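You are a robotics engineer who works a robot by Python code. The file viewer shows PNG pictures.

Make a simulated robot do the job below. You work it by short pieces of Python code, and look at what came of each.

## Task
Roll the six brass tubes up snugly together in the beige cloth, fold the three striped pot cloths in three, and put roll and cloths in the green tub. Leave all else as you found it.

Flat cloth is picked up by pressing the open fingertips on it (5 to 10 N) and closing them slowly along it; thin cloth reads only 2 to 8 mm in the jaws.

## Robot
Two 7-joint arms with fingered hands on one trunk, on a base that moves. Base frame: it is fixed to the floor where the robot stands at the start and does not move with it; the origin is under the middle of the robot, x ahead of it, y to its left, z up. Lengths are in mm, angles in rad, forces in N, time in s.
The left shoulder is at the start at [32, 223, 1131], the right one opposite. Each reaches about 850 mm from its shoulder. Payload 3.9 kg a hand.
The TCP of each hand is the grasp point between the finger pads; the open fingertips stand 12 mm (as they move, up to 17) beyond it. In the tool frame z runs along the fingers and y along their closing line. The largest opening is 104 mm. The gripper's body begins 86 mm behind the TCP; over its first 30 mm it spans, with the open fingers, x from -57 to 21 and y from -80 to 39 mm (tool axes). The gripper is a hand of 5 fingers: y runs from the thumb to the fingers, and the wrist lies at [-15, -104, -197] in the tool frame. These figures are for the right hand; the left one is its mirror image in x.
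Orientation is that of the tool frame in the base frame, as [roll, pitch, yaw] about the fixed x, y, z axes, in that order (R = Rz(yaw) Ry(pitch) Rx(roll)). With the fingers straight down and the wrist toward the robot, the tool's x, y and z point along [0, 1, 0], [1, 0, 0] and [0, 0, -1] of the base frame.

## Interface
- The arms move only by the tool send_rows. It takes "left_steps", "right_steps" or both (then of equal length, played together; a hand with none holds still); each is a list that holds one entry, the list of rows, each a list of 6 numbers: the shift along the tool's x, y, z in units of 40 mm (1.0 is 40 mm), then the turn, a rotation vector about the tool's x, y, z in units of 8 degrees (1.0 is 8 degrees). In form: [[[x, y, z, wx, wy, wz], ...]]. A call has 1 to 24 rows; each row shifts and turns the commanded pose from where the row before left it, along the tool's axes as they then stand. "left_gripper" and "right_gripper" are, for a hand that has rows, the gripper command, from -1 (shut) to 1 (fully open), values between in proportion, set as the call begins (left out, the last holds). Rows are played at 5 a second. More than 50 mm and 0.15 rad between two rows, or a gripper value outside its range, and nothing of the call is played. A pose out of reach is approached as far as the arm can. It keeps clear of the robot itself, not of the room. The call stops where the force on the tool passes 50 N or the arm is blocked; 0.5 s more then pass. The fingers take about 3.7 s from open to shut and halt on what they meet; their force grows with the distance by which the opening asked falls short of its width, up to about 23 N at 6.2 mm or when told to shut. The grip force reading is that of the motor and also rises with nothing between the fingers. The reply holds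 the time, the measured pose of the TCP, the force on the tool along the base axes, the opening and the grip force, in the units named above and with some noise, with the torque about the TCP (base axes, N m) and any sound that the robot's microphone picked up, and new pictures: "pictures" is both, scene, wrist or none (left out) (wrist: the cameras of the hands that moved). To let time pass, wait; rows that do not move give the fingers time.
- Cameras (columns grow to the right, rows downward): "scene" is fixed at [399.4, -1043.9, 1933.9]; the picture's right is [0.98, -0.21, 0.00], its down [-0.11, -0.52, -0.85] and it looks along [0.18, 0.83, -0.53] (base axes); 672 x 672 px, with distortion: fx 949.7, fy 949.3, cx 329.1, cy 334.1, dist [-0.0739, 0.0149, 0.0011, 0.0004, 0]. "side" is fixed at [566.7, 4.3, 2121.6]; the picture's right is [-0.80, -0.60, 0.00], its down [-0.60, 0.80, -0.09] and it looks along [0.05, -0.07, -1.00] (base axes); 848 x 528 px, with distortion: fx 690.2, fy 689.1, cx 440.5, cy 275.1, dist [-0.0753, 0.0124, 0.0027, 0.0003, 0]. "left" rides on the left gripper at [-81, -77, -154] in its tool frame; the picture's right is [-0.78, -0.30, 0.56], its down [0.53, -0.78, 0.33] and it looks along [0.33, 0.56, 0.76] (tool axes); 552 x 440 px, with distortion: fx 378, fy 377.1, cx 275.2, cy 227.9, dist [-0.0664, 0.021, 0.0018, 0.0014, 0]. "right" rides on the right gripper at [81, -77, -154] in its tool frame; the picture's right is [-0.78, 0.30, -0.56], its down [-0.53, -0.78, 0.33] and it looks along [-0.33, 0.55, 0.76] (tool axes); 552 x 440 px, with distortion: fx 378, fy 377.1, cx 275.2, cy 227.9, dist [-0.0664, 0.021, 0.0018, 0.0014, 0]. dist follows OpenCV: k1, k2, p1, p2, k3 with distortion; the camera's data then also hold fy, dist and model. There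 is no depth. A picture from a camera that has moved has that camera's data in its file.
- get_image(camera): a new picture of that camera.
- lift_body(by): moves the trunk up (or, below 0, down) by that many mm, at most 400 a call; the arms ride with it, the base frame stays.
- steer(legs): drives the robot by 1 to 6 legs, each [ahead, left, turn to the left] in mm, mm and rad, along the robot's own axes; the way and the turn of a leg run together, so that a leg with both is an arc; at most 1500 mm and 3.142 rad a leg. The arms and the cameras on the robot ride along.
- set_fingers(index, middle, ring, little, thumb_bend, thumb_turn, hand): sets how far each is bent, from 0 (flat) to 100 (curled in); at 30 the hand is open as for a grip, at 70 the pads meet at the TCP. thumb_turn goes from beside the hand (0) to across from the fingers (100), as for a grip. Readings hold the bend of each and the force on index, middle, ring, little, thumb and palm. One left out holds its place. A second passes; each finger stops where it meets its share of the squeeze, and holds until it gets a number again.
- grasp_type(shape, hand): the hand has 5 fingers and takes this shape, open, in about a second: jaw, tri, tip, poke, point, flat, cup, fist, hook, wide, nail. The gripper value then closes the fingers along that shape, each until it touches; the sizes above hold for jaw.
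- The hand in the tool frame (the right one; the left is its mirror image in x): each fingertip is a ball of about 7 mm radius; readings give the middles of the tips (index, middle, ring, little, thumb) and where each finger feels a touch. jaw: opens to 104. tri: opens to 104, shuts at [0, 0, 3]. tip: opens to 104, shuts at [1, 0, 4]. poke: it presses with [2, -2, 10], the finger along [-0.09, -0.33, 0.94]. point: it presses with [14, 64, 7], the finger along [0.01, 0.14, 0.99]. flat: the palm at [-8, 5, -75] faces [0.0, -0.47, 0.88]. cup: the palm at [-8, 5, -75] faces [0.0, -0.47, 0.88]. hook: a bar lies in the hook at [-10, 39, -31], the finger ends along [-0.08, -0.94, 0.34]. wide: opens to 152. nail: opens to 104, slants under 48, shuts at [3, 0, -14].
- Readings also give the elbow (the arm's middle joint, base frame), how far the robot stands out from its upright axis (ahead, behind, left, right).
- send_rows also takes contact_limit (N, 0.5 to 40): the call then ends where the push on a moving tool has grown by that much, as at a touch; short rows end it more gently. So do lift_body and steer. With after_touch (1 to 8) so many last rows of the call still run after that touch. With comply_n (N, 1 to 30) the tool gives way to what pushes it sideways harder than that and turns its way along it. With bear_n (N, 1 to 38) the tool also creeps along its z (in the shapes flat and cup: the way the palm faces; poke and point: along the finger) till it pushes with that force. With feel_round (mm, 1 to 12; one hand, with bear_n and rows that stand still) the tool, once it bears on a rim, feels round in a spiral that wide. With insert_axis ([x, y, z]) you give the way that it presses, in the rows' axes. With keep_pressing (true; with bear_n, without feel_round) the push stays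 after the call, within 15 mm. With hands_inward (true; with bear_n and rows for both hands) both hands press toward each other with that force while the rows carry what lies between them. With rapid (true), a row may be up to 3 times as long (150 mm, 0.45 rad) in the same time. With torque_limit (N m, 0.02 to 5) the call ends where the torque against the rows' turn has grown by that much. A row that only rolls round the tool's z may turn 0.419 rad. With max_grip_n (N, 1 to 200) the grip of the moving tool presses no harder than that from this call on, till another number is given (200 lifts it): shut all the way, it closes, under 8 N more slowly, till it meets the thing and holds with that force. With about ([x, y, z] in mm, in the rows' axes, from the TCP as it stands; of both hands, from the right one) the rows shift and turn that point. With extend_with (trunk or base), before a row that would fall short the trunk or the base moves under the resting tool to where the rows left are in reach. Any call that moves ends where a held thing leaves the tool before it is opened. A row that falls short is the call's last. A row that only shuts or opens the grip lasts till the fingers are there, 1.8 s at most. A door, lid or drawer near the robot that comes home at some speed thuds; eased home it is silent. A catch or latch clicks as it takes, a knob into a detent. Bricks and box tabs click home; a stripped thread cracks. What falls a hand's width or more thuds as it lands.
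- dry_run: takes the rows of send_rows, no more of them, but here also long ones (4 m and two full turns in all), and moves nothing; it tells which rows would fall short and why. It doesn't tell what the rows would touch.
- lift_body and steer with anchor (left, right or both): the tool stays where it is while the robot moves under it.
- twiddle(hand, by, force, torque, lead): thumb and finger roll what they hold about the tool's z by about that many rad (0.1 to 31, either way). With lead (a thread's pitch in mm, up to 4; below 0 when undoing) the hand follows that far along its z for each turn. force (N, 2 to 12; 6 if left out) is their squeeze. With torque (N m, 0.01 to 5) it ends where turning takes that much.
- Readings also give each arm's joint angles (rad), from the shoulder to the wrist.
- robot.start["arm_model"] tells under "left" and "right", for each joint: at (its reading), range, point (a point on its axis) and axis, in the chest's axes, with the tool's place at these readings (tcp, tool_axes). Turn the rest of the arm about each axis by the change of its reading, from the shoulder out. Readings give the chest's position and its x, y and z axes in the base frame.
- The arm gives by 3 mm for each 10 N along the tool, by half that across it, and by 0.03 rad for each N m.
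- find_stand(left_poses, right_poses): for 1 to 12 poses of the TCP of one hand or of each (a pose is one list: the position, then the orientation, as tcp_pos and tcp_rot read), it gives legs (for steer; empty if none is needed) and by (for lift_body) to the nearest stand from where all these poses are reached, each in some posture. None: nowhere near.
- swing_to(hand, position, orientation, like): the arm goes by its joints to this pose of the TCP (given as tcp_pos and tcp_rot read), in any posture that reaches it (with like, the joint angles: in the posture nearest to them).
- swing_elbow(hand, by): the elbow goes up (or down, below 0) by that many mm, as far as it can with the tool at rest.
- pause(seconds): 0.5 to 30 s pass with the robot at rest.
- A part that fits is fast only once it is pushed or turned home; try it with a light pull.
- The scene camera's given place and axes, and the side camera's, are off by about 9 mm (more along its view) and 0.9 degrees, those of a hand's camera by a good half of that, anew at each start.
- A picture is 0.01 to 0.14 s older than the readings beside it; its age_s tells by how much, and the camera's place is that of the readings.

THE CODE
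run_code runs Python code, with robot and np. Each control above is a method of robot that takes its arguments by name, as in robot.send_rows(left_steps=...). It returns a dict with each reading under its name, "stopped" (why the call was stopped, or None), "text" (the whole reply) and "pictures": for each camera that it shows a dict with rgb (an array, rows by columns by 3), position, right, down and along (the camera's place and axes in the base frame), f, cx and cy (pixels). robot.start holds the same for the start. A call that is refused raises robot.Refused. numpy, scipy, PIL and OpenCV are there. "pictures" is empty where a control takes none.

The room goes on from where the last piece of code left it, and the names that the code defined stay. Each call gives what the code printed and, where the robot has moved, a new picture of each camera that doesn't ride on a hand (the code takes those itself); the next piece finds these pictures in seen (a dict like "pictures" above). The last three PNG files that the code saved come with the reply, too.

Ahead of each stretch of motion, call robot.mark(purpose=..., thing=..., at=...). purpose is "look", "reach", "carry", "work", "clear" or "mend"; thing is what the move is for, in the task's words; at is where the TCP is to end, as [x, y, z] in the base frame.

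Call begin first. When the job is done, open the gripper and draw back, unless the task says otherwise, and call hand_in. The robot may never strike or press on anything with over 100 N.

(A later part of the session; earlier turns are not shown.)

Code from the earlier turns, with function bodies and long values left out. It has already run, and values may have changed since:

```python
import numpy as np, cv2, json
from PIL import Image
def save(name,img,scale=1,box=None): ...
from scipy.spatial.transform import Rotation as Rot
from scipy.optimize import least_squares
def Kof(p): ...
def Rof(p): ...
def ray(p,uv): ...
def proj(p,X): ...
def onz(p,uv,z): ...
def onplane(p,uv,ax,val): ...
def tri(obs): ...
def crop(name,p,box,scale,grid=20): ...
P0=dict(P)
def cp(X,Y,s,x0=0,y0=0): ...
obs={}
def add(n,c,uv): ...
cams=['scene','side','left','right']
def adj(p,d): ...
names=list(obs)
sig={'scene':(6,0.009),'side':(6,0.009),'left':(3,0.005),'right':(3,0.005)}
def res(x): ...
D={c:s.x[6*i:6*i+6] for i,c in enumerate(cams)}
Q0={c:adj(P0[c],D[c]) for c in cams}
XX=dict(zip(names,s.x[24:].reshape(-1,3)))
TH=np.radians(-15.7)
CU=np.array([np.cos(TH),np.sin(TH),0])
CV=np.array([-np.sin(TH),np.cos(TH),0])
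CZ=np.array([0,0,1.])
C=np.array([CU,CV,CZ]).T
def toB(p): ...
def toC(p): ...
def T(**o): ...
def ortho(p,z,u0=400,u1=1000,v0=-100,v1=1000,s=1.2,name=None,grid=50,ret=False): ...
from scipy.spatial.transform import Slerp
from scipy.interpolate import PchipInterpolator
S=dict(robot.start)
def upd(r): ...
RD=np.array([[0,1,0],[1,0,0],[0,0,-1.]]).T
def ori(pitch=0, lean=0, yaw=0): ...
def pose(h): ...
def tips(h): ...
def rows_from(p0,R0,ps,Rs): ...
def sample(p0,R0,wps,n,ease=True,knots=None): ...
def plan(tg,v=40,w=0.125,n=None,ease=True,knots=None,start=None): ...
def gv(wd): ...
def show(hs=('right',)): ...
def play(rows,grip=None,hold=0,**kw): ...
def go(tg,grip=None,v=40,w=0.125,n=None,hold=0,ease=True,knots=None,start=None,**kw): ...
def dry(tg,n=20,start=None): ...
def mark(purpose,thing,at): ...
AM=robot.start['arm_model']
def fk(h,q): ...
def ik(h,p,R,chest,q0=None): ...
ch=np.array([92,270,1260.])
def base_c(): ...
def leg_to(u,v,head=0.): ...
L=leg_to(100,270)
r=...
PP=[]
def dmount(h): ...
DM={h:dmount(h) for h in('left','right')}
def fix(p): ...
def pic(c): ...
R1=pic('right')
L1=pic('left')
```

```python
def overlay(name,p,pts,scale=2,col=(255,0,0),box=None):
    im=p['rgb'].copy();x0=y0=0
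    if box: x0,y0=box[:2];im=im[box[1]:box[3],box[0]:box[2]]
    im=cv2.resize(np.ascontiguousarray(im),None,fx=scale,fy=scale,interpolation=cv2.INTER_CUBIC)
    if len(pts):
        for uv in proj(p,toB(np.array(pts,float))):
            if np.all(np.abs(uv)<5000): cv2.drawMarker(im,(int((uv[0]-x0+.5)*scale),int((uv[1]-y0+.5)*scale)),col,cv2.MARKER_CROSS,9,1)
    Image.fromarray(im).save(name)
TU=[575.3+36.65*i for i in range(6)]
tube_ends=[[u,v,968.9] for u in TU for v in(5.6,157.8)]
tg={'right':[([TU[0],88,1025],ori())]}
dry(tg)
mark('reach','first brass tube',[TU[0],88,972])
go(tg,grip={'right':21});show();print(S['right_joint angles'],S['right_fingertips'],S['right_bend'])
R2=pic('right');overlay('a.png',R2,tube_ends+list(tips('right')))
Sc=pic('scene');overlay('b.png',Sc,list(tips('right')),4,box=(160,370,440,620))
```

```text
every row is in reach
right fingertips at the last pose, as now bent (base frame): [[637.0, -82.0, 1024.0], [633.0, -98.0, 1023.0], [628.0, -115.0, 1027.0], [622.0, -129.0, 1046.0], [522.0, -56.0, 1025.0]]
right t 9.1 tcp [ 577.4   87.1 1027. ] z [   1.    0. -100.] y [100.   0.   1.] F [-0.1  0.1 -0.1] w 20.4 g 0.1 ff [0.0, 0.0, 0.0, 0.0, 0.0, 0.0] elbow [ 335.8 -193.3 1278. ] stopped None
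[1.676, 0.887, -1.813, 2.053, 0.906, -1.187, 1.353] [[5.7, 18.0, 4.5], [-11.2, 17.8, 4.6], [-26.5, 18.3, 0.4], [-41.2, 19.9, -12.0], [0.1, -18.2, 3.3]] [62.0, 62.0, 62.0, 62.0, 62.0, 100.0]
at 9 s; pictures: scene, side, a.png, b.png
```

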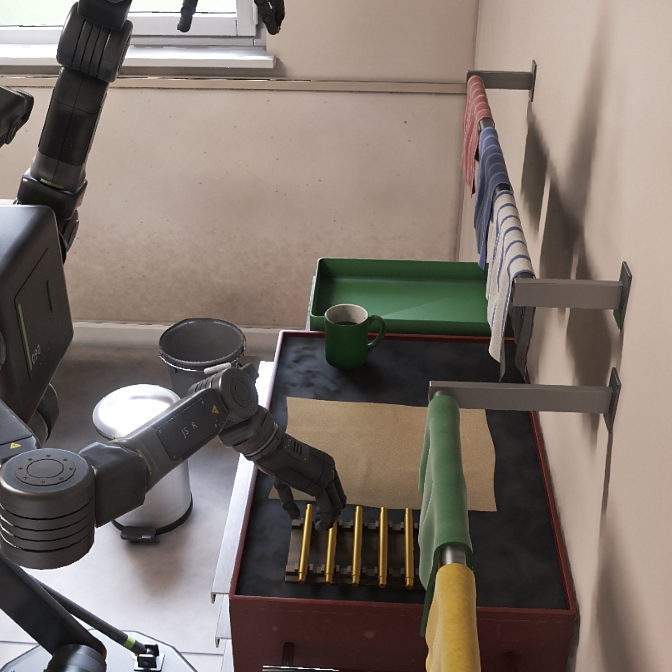

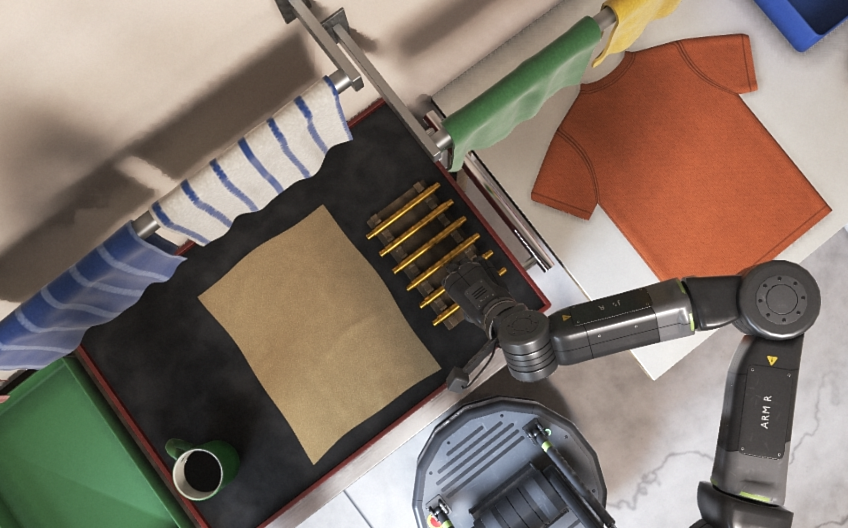

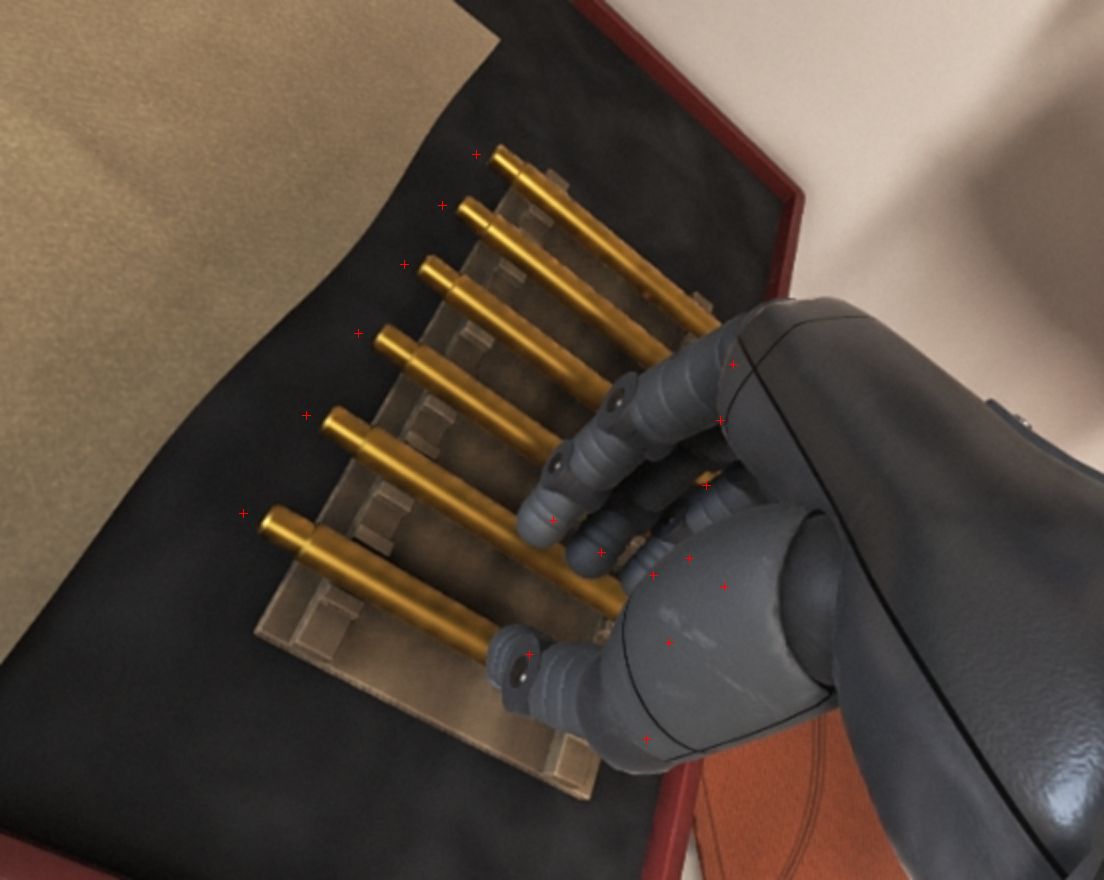

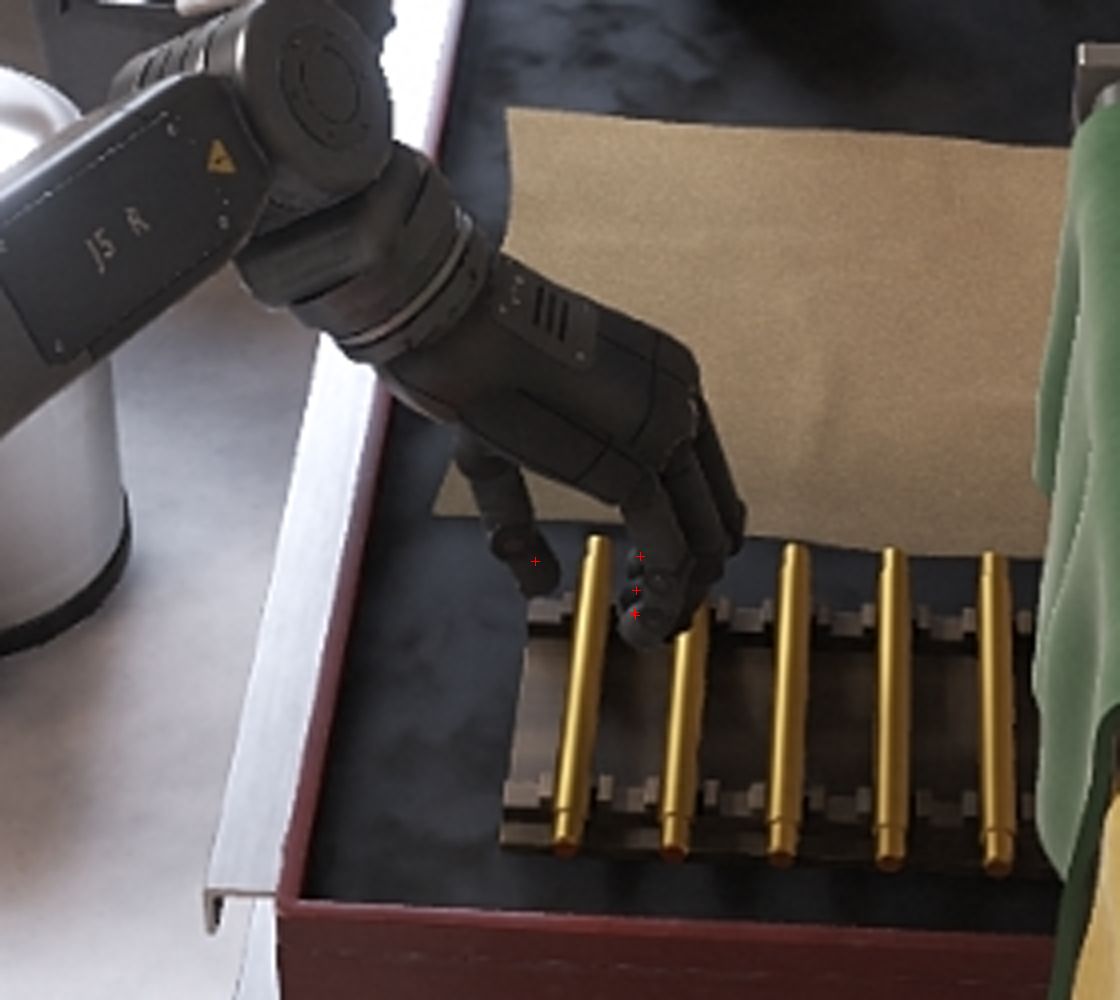

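```python
tipsR2=tips('right').copy();tipsR2tool=np.array(S['right_fingertips'])
def tile(name,items,scale=6):
    ims=[]
    for p,(x0,y0,w,h) in items:
        im=cv2.resize(np.ascontiguousarray(p['rgb'][y0:y0+h,x0:x0+w]),None,fx=scale,fy=scale,interpolation=cv2.INTER_CUBIC)
        im=np.clip(255*(im/255.)**0.65,0,255).astype(np.uint8)
        for x in range((x0//10+1)*10,x0+w,10):
            X=int((x-x0+.5)*scale); cv2.line(im,(X,0),(X,8),(255,0,0),1); cv2.putText(im,str(x),(X-12,20),0,0.35,(255,0,0),1)
        for y in range((y0//10+1)*10,y0+h,10):
            Y=int((y-y0+.5)*scale); cv2.line(im,(0,Y),(8,Y),(255,0,0),1); cv2.putText(im,str(y),(10,Y+4),0,0.35,(255,0,0),1)
        ims.append(im)
    H=max(i.shape[0] for i in ims);Image.fromarray(np.hstack([np.pad(i,((0,H-i.shape[0]),(0,0),(0,0))) for i in ims])).save(name)
tile('a.png',[(R2,(230,230,100,140)),(R1,(270,170,100,90))])
tile('b.png',[(L1,(180,180,100,90)),(P0['scene'],(100,290,40,50)),(Sc,(275,480,60,60))])
crop('c.png',R2,(110,10,300,290),4)
```

```text
at 9 s; pictures: a.png, b.png, c.png
```

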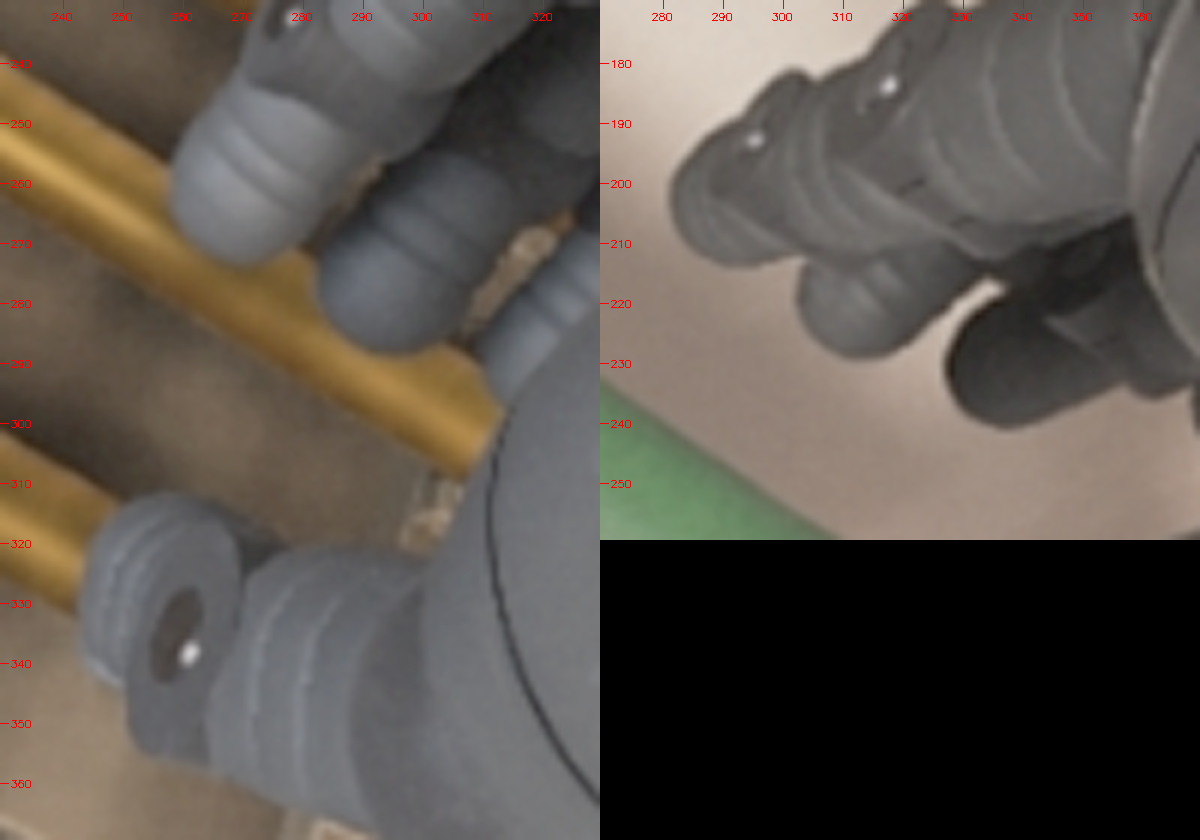

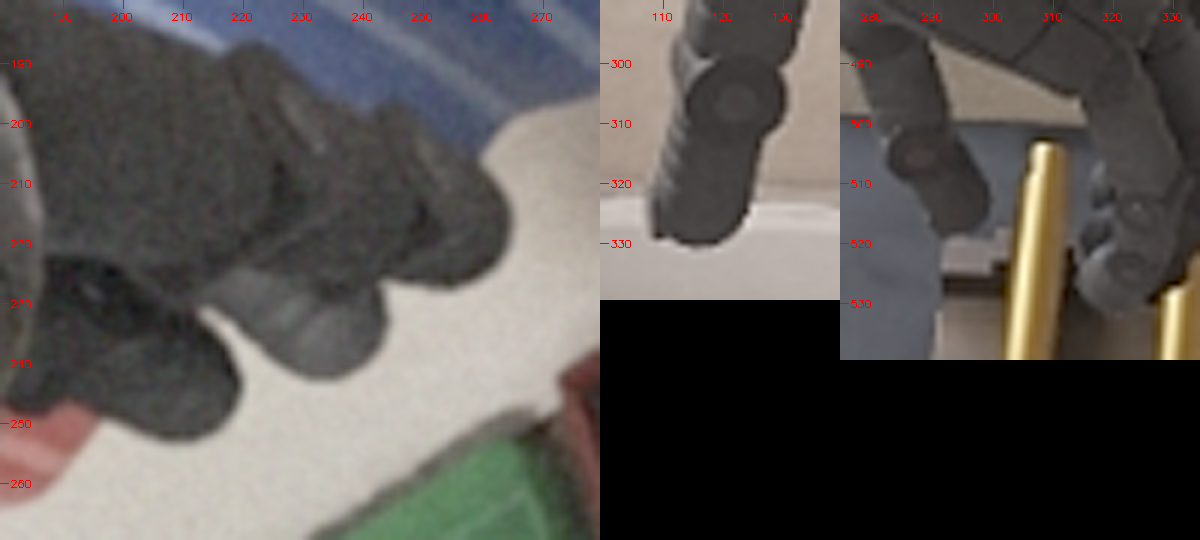

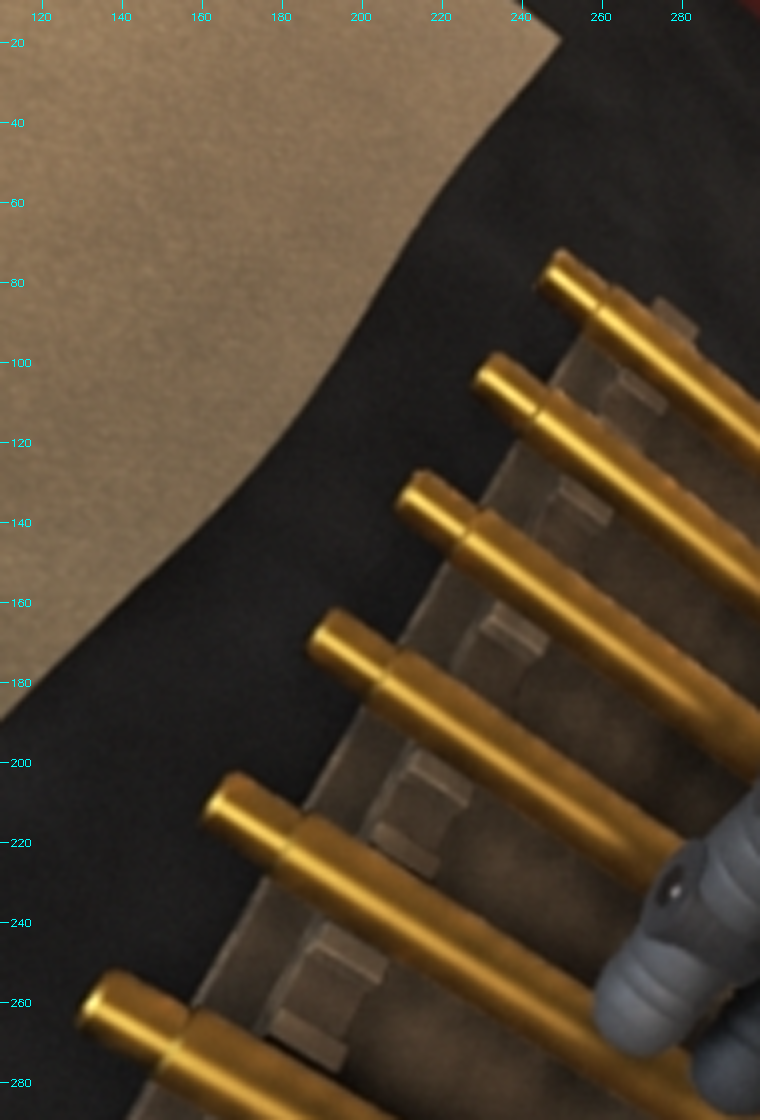

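```python
def wrap0(c):
    p={'raw':P0[c],'cam':c}
    if c in('left','right'): p['Rt']=Rot.from_euler('xyz',robot.start[c+'_tcp_rot']).as_matrix();p['pt']=np.array(robot.start[c+'_tcp_pos'])
    return p
V={c:wrap0(c) for c in cams};V['R1']=R1;V['L1']=L1;V['R2']=R2
for i,(l,r) in enumerate(zip([(94,613),(119,576),(143,544),(165,512),(187,482),(208,453)],[(248,689),(267,654),(286,621),(304,589),(321,558),(337,529)])):
    add(f't{i}L','R1',cp(*l,2));add(f't{i}R','R1',cp(*r,2))
for n,uv in dict(cFR=(233,376),cNR=(5,666),wR=(393,314),wL=(131,121),bR=(89,80)).items(): add(n,'R1',cp(*uv,2))
for n,uv in dict(cFR=(895,331),cFL=(701,452),cNL=(829,721),cNR=(1092,601),t5L=(966,371),t4L=(987,396),t3L=(1008,423),t2L=(1031,452),t1L=(1055,483),t0L=(1080,515),wR=(939,127),wL=(692,291),bR=(662,307)).items(): add(n,'L1',cp(*uv,2))
for n,uv in dict(t0L=(99,996),t1L=(221,795),t2L=(323,628),t3L=(410,490),t4L=(486,370),t5L=(551,267),cFR=(562,40)).items(): add(n,'R2',cp(*uv,4,110,10))
def tipw(p,t): return p['pt']+p['Rt']@np.array(t)
st=robot.start
known=[('R2',tipw(R2,tipsR2tool[0]),(269.5,262.5)),('R2',tipw(R2,tipsR2tool[1]),(294,277))]
known+=[('R1',tipw(R1,st['right_fingertips'][i]),uv) for i,uv in enumerate([(292,203),(313.5,219),(338,230.5)])]
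known+=[('L1',tipw(L1,st['left_fingertips'][i]),uv) for i,uv in enumerate([(254,216.5),(233.5,232),(209.5,242.5)])]
known+=[('scene',tipw(V['right'],st['right_fingertips'][4]),(116,322.5)),('scene',toB(tipsR2[4]),(294.5,513.5))]
def fixd(p,d):
    if p['cam'] in('left','right'): d=np.r_[p['Rt']@d[:3],p['Rt']@d[3:]]
    return adj(p['raw'],d)
def BA(wk=0,hand_sig=(3,0.005)):
    names=list(obs);vs=list(V)
    X0=np.array([tri([(fix(V[c]),uv) for c,uv in obs[n].items()])[0] for n in names])
    hv=[v for v in vs if V[v]['cam'] in('left','right')]
    nb=24+6*len(hv)
    def res(x):
        r=[];Q={v:fixd(V[v],x[6*cams.index(V[v]['cam']):][:6]) for v in vs};X=x[nb:].reshape(-1,3)
        for k,v in enumerate(hv):
            e=x[24+6*k:30+6*k];Q[v]=adj(Q[v],e);r+=list(e[:3]/0.7)+list(e[3:]/0.0015)
        for v in vs:
            js=[j for j,n in enumerate(names) if v in obs[n]]
            r+=list(((proj(Q[v],X[js])-np.array([obs[names[j]][v] for j in js]))/0.5).ravel())
        for i,c in enumerate(cams):
            sg=sig[c] if i<2 else hand_sig;r+=list(x[6*i:6*i+3]/sg[0])+list(x[6*i+3:6*i+6]/sg[1])
        zt=[X[j,2] for j,n in enumerate(names) if n[0]=='t' and n[1].isdigit()];r+=list((np.array(zt)-np.mean(zt))/0.3)
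        zt=[X[j,2] for j,n in enumerate(names) if n in('cNR','cFR','cFL','cNL')];r+=list((np.array(zt)-np.mean(zt))/0.5)
        for v,Xk,uv in known: r+=list(wk*(proj(Q[v],Xk)[0]-uv))
        return np.array(r)
    s=least_squares(res,np.r_[np.concatenate([DM[c] for c in cams]),np.zeros(nb-24),X0.ravel()],loss='soft_l1',x_scale=np.r_[np.tile([1,1,1,.001,.001,.001],nb//6),np.ones(X0.size)],max_nfev=40)
    dm={c:s.x[6*i:6*i+6] for i,c in enumerate(cams)};xx=dict(zip(names,toC(s.x[nb:].reshape(-1,3))))
    print('rms',np.sqrt(np.mean(s.fun**2)))
    for c in cams: print(c,dm[c][:3],np.degrees(dm[c][3:]).round(2).tolist())
    print([ (v,s.x[24+6*k:27+6*k].round(1).tolist()) for k,v in enumerate(hv)])
    print('tips',[(v,(proj(fixd(V[v],dm[V[v]['cam']]),Xk)[0]-uv).round(1).tolist()) for v,Xk,uv in known])
    return dm,xx
dm,xx=BA(0)
for n in ['t0L','t0R','t5L','t5R','cNR','cNL','cFR','cFL','wR','wL']: print(n,xx[n])
dm2,xx2=BA(0.5)
for n in ['t0L','t0R','t5L','t5R','cNR','cNL','cFR','cFL','wR','wL']: print(n,xx2[n])
```

```text
rms 0.8082041633342223
scene [-1.3  8.5 -8.2] [0.38, -0.06, 0.06]
side [ 0.4 -1.7 -5.8] [-0.14, -0.17, -0.03]
left [-6.2  2.3 -3.4] [-0.04, 0.05, 0.14]
right [ 1.1 -3.4 -0. ] [0.18, -0.24, -0.06]
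[('left', [0.1, -0.0, 0.1]), ('right', [0.0, -0.2, -0.2]), ('R1', [-0.0, 0.3, 0.5]), ('L1', [-0.1, -0.1, 0.1]), ('R2', [-0.1, 0.0, -0.2])]
tips [('R2', [5.7, -4.8]), ('R2', [4.8, -3.3]), ('R1', [3.4, -1.5]), ('R1', [3.0, -3.6]), ('R1', [4.1, -2.0]), ('L1', [0.7, -1.8]), ('L1', [-1.5, -0.3]), ('L1', [-0.9, 0.3]), ('scene', [0.0, 0.2]), ('scene', [1.1, -0.5])]
t0L [572.3 151.7 979.9]
t0R [572.4   2.  980. ]
t5L [753.2 151.4 980. ]
t5R [752.7   1.3 980. ]
cNR [506.4 185.9 960.1]
cNL [509.3 449.7 960.3]
cFR [849.9 176.8 960.4]
cFL [853.1 440.8 960.2]
wR [ 817.7   91.5 1252.8]
wL [ 823.4  320.4 1256.2]
rms 0.8231623544258605
scene [-0.8  7.8 -6.7] [0.37, -0.15, 0.08]
side [ 0.4 -2.1 -4.5] [-0.2, -0.24, 0.0]
left [-6.5  2.1 -4.1] [-0.19, -0.03, 0.12]
right [ 0.1 -1.9 -1.7] [0.13, -0.27, -0.1]
[('left', [0.2, -0.1, 0.0]), ('right', [-0.1, -0.3, -0.2]), ('R1', [-0.2, 0.4, 0.3]), ('L1', [-0.1, 0.0, 0.1]), ('R2', [0.2, -0.1, 0.0])]
tips [('R2', [1.6, -2.3]), ('R2', [0.7, -0.8]), ('R1', [-0.4, 0.8]), ('R1', [-0.7, -1.3]), ('R1', [0.4, 0.2]), ('L1', [1.2, -0.5]), ('L1', [-1.0, 0.8]), ('L1', [-0.3, 1.4]), ('scene', [-0.8, 1.0]), ('scene', [-0.0, 0.2])]
t0L [574.2 150.7 982.3]
t0R [574.3   1.1 982.4]
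t5L [755.  150.5 982.4]
t5R [754.5   0.5 982.3]
cNR [508.2 184.8 962.5]
cNL [511.  448.3 962.7]
cFR [851.5 175.9 962.9]
cFL [854.7 439.7 962.7]
wR [ 819.    90.8 1255.1]
wL [ 824.3  319.7 1258.6]
at 9 s; pictures: none, as the robot has not moved
```

```python
DM={c:(dm[c]+2*dm2[c])/3 for c in cams}
TU=[573.6+36.1*i for i in range(6)];ZT=981.6;ZC=961.8
tube_ends=[[u,v,ZT] for u in TU for v in(1,151)]
go({'right':[([TU[0],84,1000],ori()),([TU[0],84,ZT+3],ori())]},v=12,contact_limit=4);show();print(tips('right'))
R3=pic('right');overlay('a.png',R3,tube_ends+list(tips('right')))
Sc=pic('scene');overlay('b.png',Sc,list(tips('right')),6,box=(240,450,400,600))
```

```text
STOP stopped in row 5 (right hand): the force on the tool changed by as much as was asked; the commanded pose now lies on the row's line, as far along as the tool got
right t 11.6 tcp [573.   84.4 986.9] z [  -0.   -1. -100.] y [100.   0.  -0.] F [-0.6 -0.1  1.3] w 19.9 g 0.0 ff [0.0, 1.5, 0.0, 0.0, 0.0, 0.0] elbow [ 337.8 -192.8 1257. ] stopped stopped in row 5 (right hand): the force on the tool changed by as much as was asked; the commanded pose now lies on the row's line, as far along as the tool got
[[591.   90.1 982.3]
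 [590.5  73.4 983.3]
 [591.4  58.  986.6]
 [593.   43.3 999.1]
 [554.8  84.5 983.6]]
at 12 s; pictures: scene, side, a.png, b.png
```

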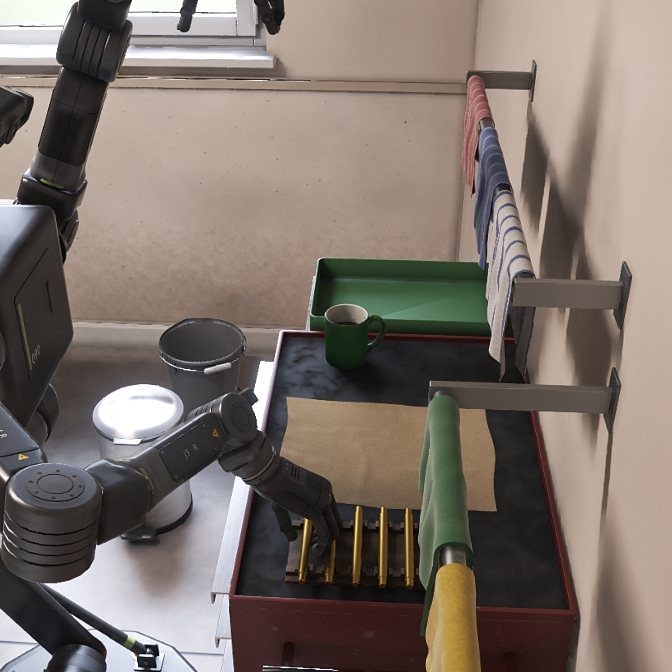

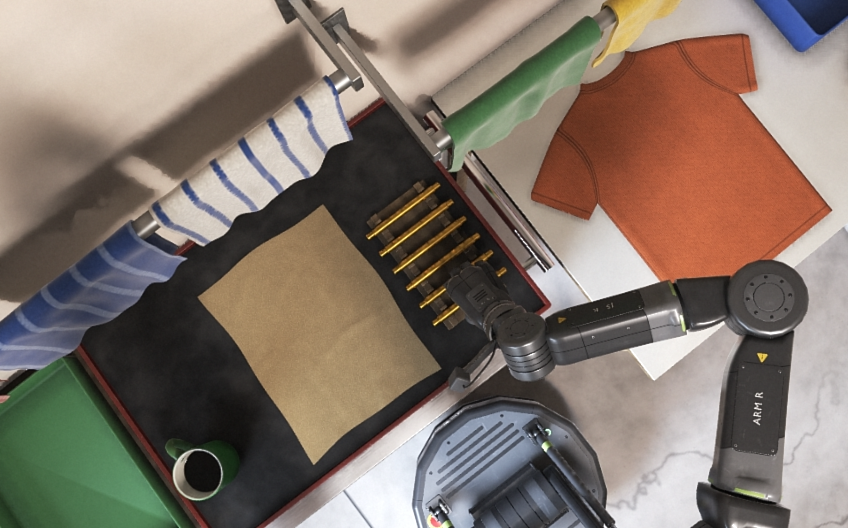

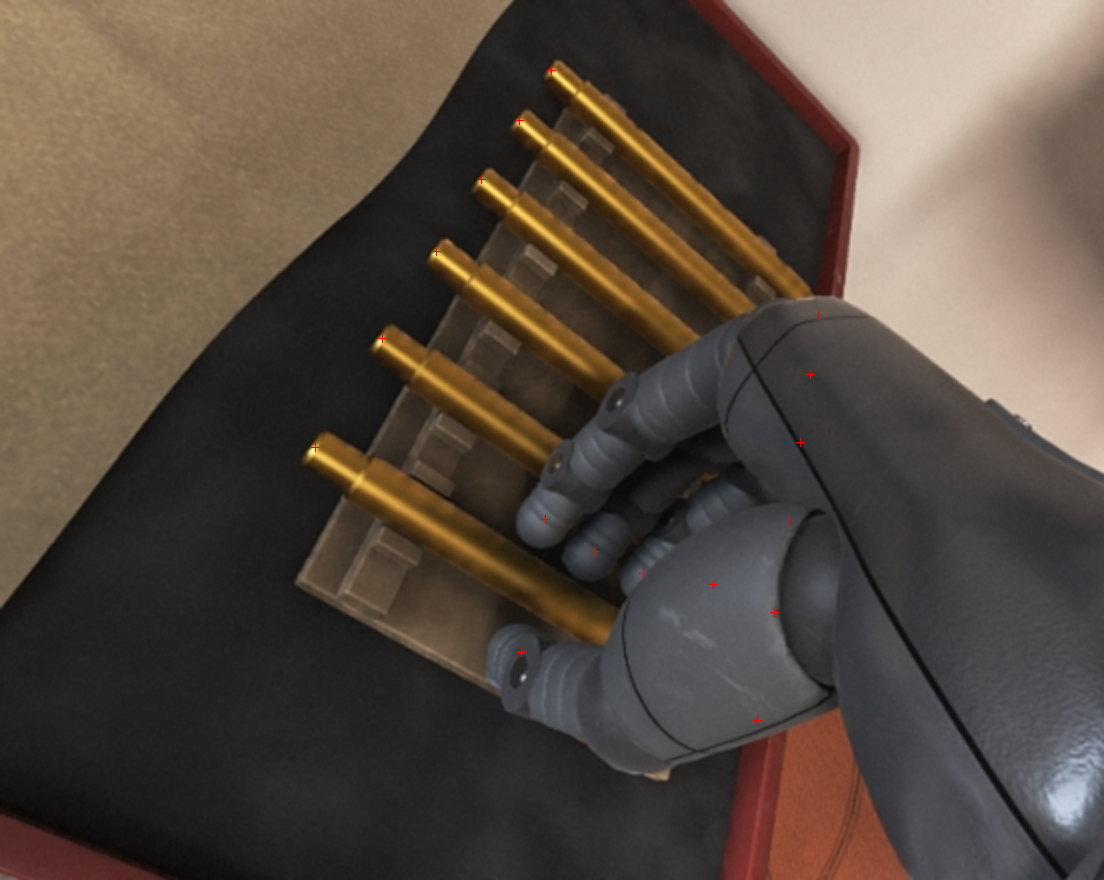

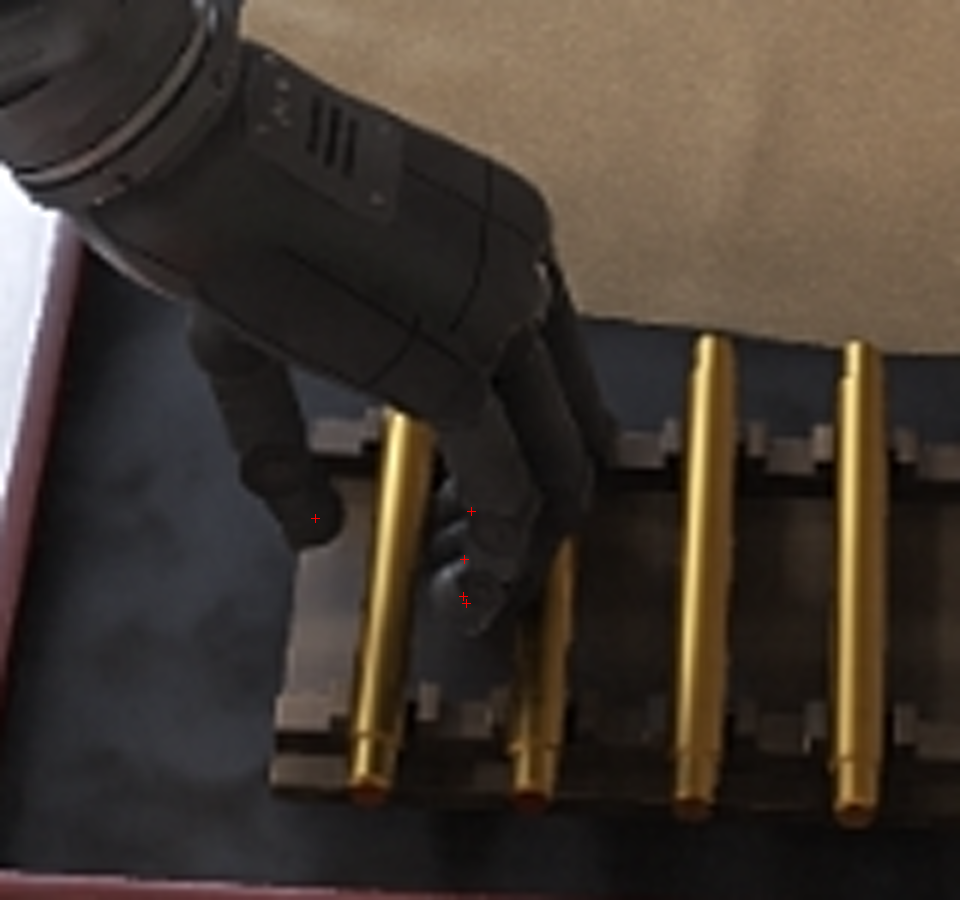

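```python
go({'right':[([TU[0]-1,84,ZT+3.5],ori())]},grip={'right':0},n=2,hold=3,max_grip_n=8);show();print(tips('right'))
F0=np.array(S['right_ft_force'])
mark('carry','first brass tube',[630,320,ZC+10])
go({'right':[([TU[0]-1,84,ZT+20],ori()),([590,130,ZT+42],ori()),([628,290,ZT+32],ori()),([630,321,ZC+26],ori())]},v=30);show();print(tips('right'))
R4=pic('right');overlay('a.png',R4,list(tips('right')))
Sd=pic('side');ortho(Sd,ZC,u0=470,u1=950,v0=-30,v1=680,s=1.6,name='b.png')
```

```text
right t 13.1 tcp [573.4  83.3 986. ] z [  -0.    0. -100.] y [100.  -0.  -0.] F [2.9 0.5 1.7] w 9.0 g 8.1 ff [4.8, 2.2, 3.5, 0.1, 6.9, 0.0] elbow [ 336.1 -194.4 1256. ] stopped None
[[585.4  88.  982.3]
 [585.1  72.  982. ]
 [584.   55.  984.9]
 [581.   40.6 997.9]
 [562.5  83.8 983.8]]
STOP stopped in row 13 (right hand): the held thing left the tool; the commanded pose is now the measured one
right t 16.1 tcp [629.1 322.7 986.1] z [   1.   -1. -100.] y [100.  -0.   1.] F [-0.1 -0.  -0.2] w 0.0 g 0.0 ff [0.1, 0.1, 0.0, 0.0, 0.0, 0.1] elbow [ 439.2   22.7 1242. ] stopped stopped in row 13 (right hand): the held thing left the tool; the commanded pose is now the measured one
[[636.7 328.9 981.6]
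 [635.9 313.1 984. ]
 [635.3 295.7 986.5]
 [635.3 279.6 998.1]
 [623.8 322.8 984.2]]
at 16 s; pictures: scene, side, a.png, b.png
```

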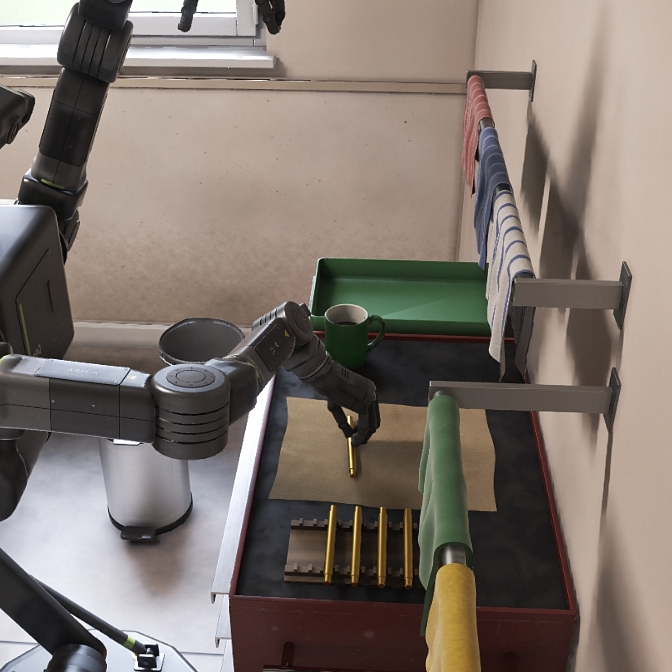

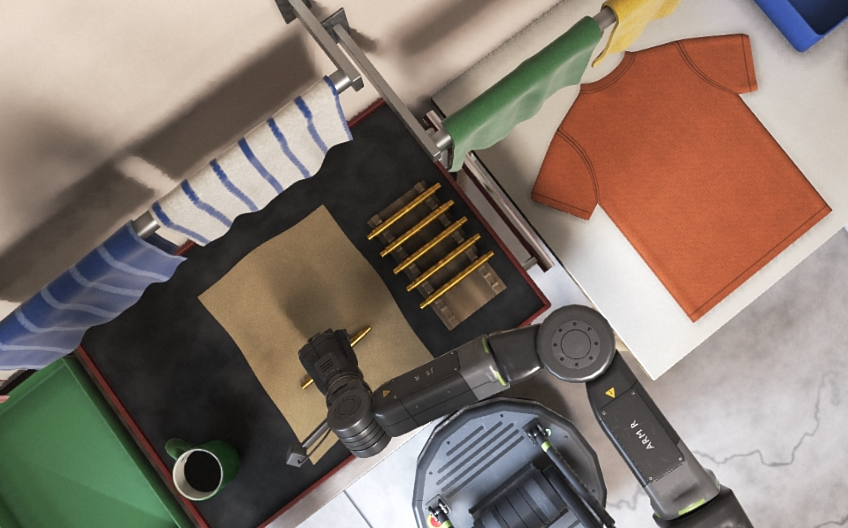

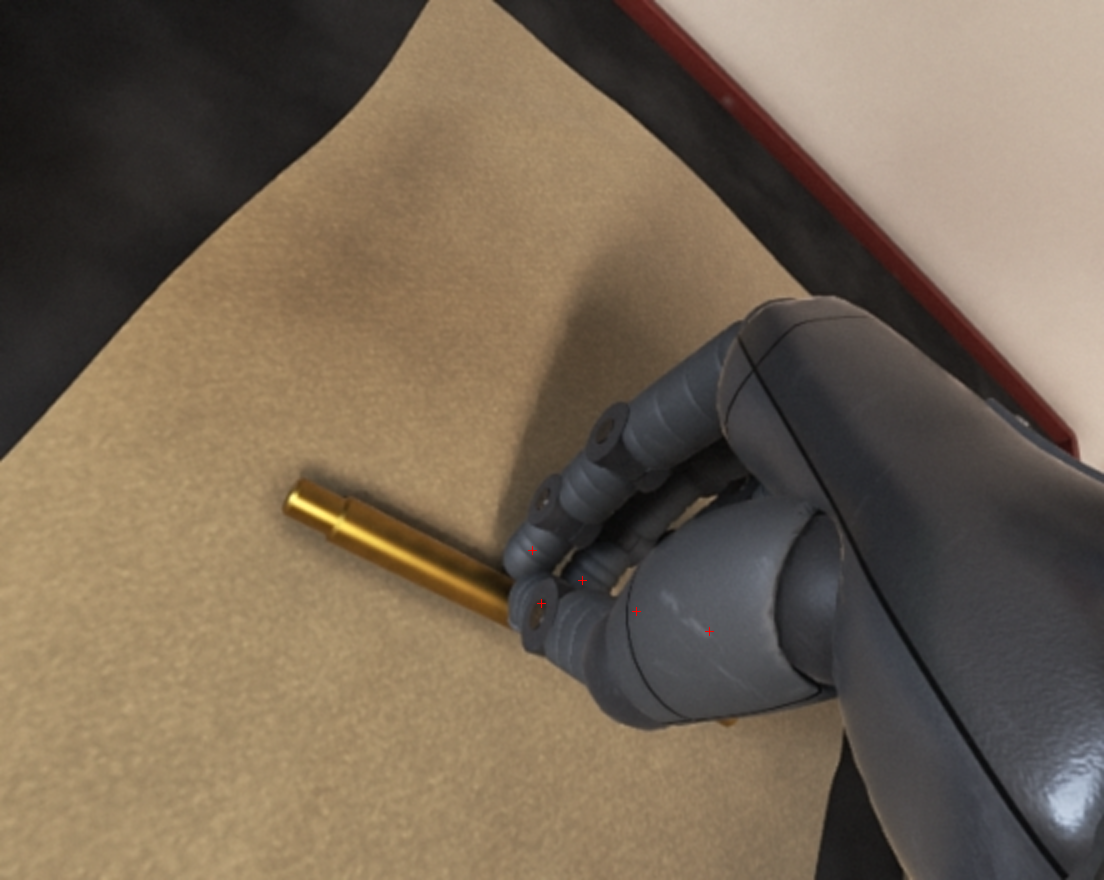

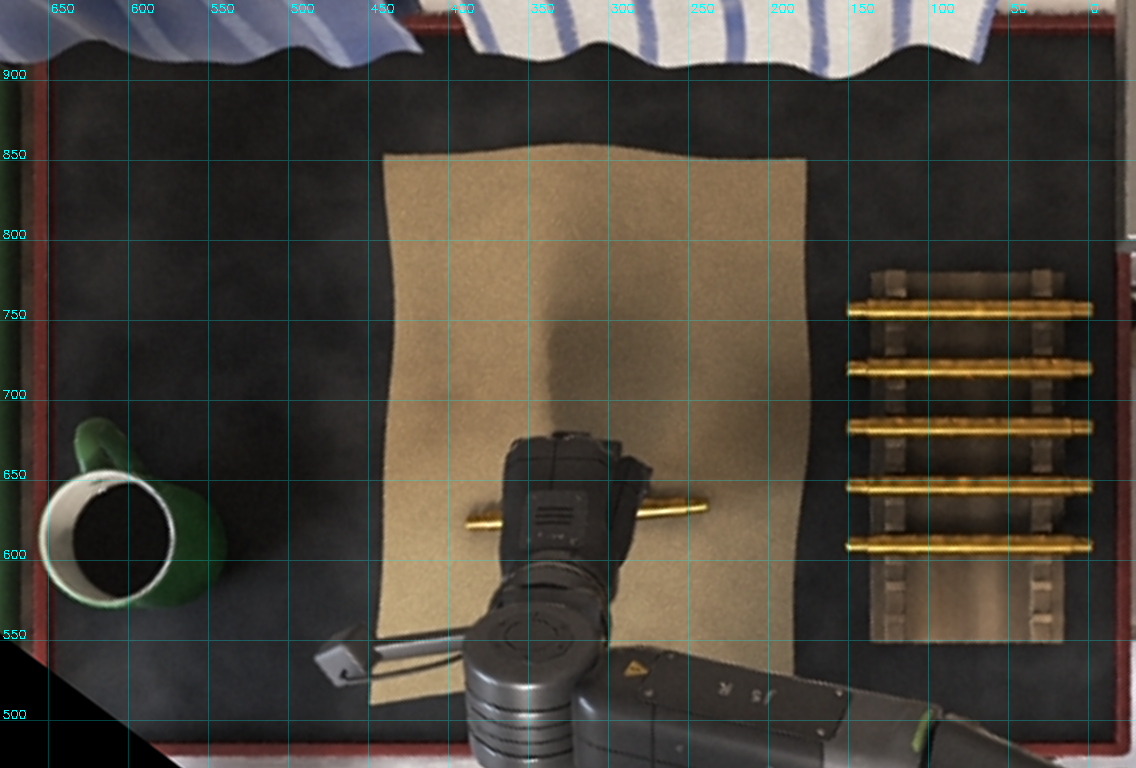

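```python
Sc=pic('scene')
tile('a.png',[(R4,(130,225,90,80)),(Sd,(290,315,90,85))],7)
tile('b.png',[(Sc,(320,400,70,90)),(R3,(140,200,110,110))],6)
for c in cams: Q0[c]=fix(V[c])
print('green towel corner',T(right=cp(815,630,4),side=cp(592,160,4,300,130),left=cp(535,105,5,370,30)))
```

```text
green towel corner (array([ 729.4,    4.4, 1160.4]), [[1.1, -0.0], [-0.5, 0.9], [0.3, 0.3]])
at 16 s; pictures: a.png, b.png
```

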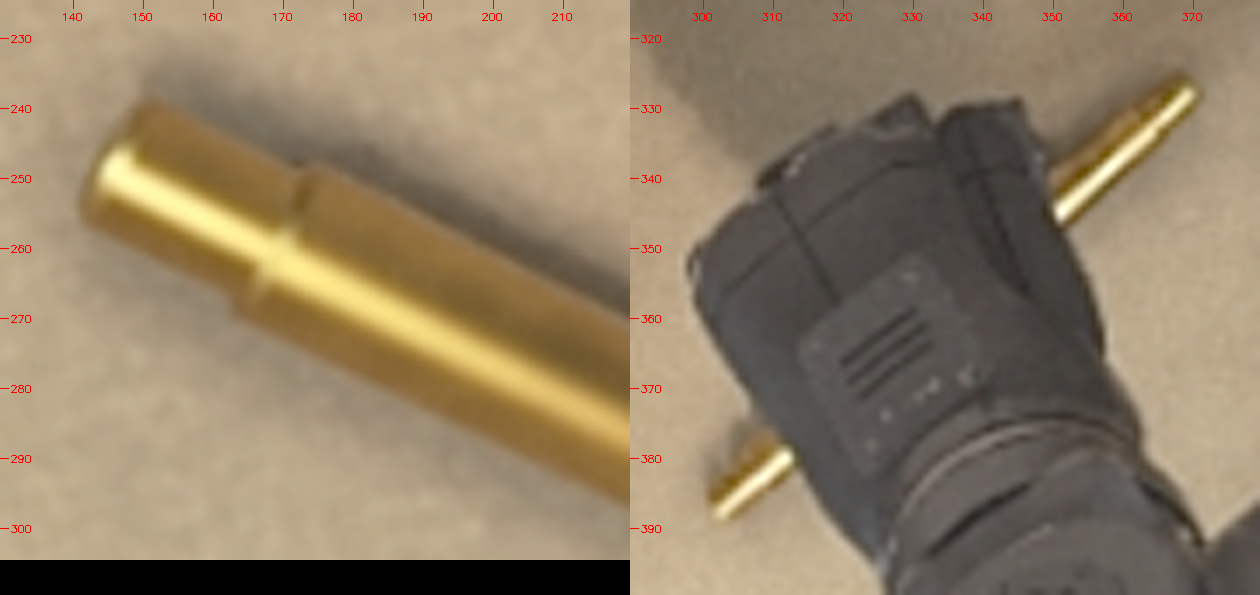

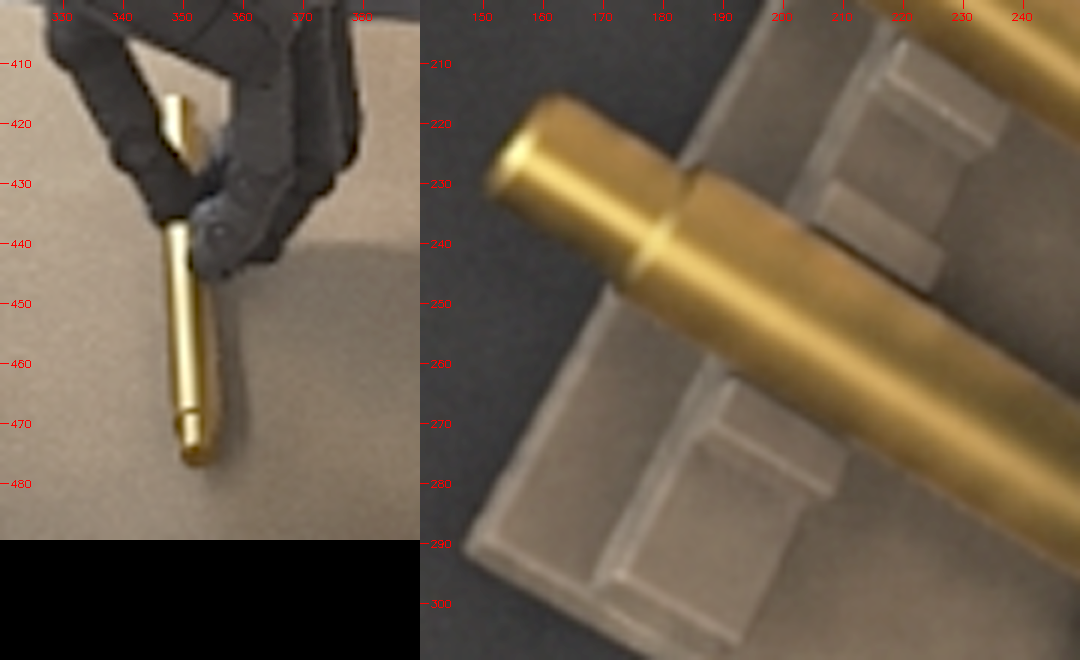

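```python
def TT(*o):
    X,e=tri(list(o));return toC(X),e
A=TT((R4,(146.5,247.5)),(Sd,(301.5,387.3)),(Sc,(349.3,417.5)));B=TT((Sd,(370.3,326.3)),(Sc,(352.3,474.5)))
print(A,B,np.linalg.norm(A[0]-B[0]))
def ang(p,a,b): return np.arccos(ray(p,a)[1]@ray(p,b)[1])
X=toB(A[0]+(B[0]-A[0])*0.1);print('dia',ang(R4,(174,247.3),(162.8,269))*np.linalg.norm(X-R4['position']))
X=toB([TU[0],137,ZT]);print('dia',ang(R3,(186.5,227.3),(172.5,248))*np.linalg.norm(X-R3['position']))
print(TT((R3,(157.5,224.5)),(R2,cp(99,996,4,110,10)),(Q0['scene'],obs['t0L']['scene']),(Q0['side'],obs['t0L']['side'])))
```

```text
(array([622.7, 387. , 967.3]), [[-0.8, -1.3], [0.4, -0.2], [-0.1, -0.1]]) (array([633.7, 236.1, 971.4]), [[0.0, 0.0], [0.0, -0.0]]) 151.42581097448283
dia 11.821895933523688
dia 11.63761736844106
(array([573.6, 151.3, 980.5]), [[-1.3, -1.1], [1.6, 0.3], [-0.2, 0.1], [-0.0, 0.1]])
at 16 s; pictures: none, as the robot has not moved
```

```python
ZT=980.8;ZC=961.5
mark('mend','first brass tube',[626,319,ZC+12])
go({'right':[([628,319,984],ori())]},grip={'right':25},n=3,hold=1)
go({'right':[([628,319,ZC+6],ori())]},v=3,ease=False,contact_limit=2);show();print(tips('right'))
```

```text
STOP stopped in row 6 (right hand): the force on the tool changed by as much as was asked; the commanded pose now lies on the row's line, as far along as the tool got
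right t 19.0 tcp [628.2 319.6 972.5] z [  -1.    1. -100.] y [100.  -0.  -1.] F [-0.3 -0.1  0.9] w 24.9 g 0.0 ff [0.1, 0.1, 0.1, 0.1, 0.0, 0.0] elbow [ 438.1   19.3 1233. ] stopped stopped in row 6 (right hand): the force on the tool changed by as much as was asked; the commanded pose now lies on the row's line, as far along as the tool got
[[647.  325.7 969.1]
 [647.2 308.4 967.9]
 [647.9 293.2 971.3]
 [648.6 277.2 983.6]
 [607.3 319.9 969.3]]
at 19 s; pictures: scene, side
```

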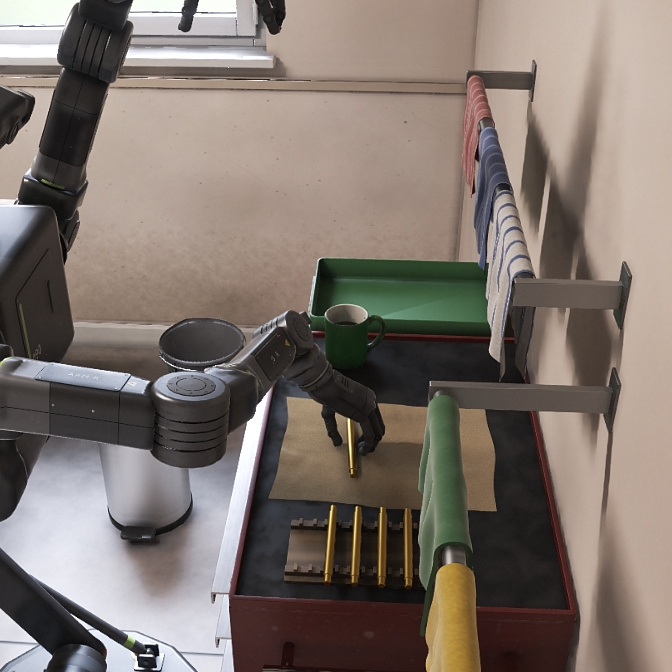

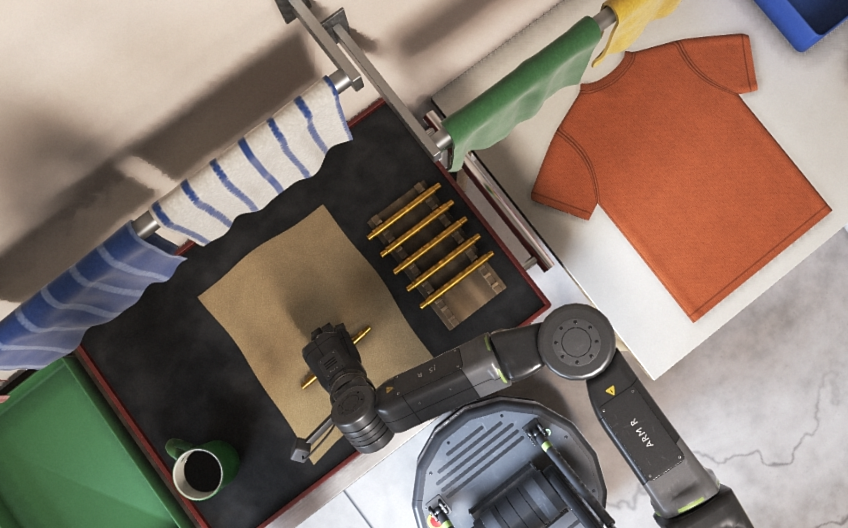

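```python
go({'right':[([628,319.5,973.6],ori())]},n=1,hold=0)
go({'right':[([627,319.5,973.6],ori())]},grip={'right':8},n=2,hold=2,max_grip_n=4);show();print(tips('right'))
R5=pic('right');overlay('a.png',R5,[[627,387,967.3],[627,237,967.3]])
```

```text
right t 21.3 tcp [627.2 318.6 974.5] z [   0.    0. -100.] y [100.  -0.   0.] F [-0.3  0.6  2.1] w 9.0 g 4.3 ff [2.5, 0.2, 0.6, 0.1, 3.6, 0.0] elbow [ 438.4   18.3 1234. ] stopped None
[[638.1 324.2 970.6]
 [640.2 307.7 969.8]
 [636.7 291.8 974. ]
 [635.8 275.3 987.2]
 [616.7 318.5 972. ]]
at 21 s; pictures: scene, side, a.png
```

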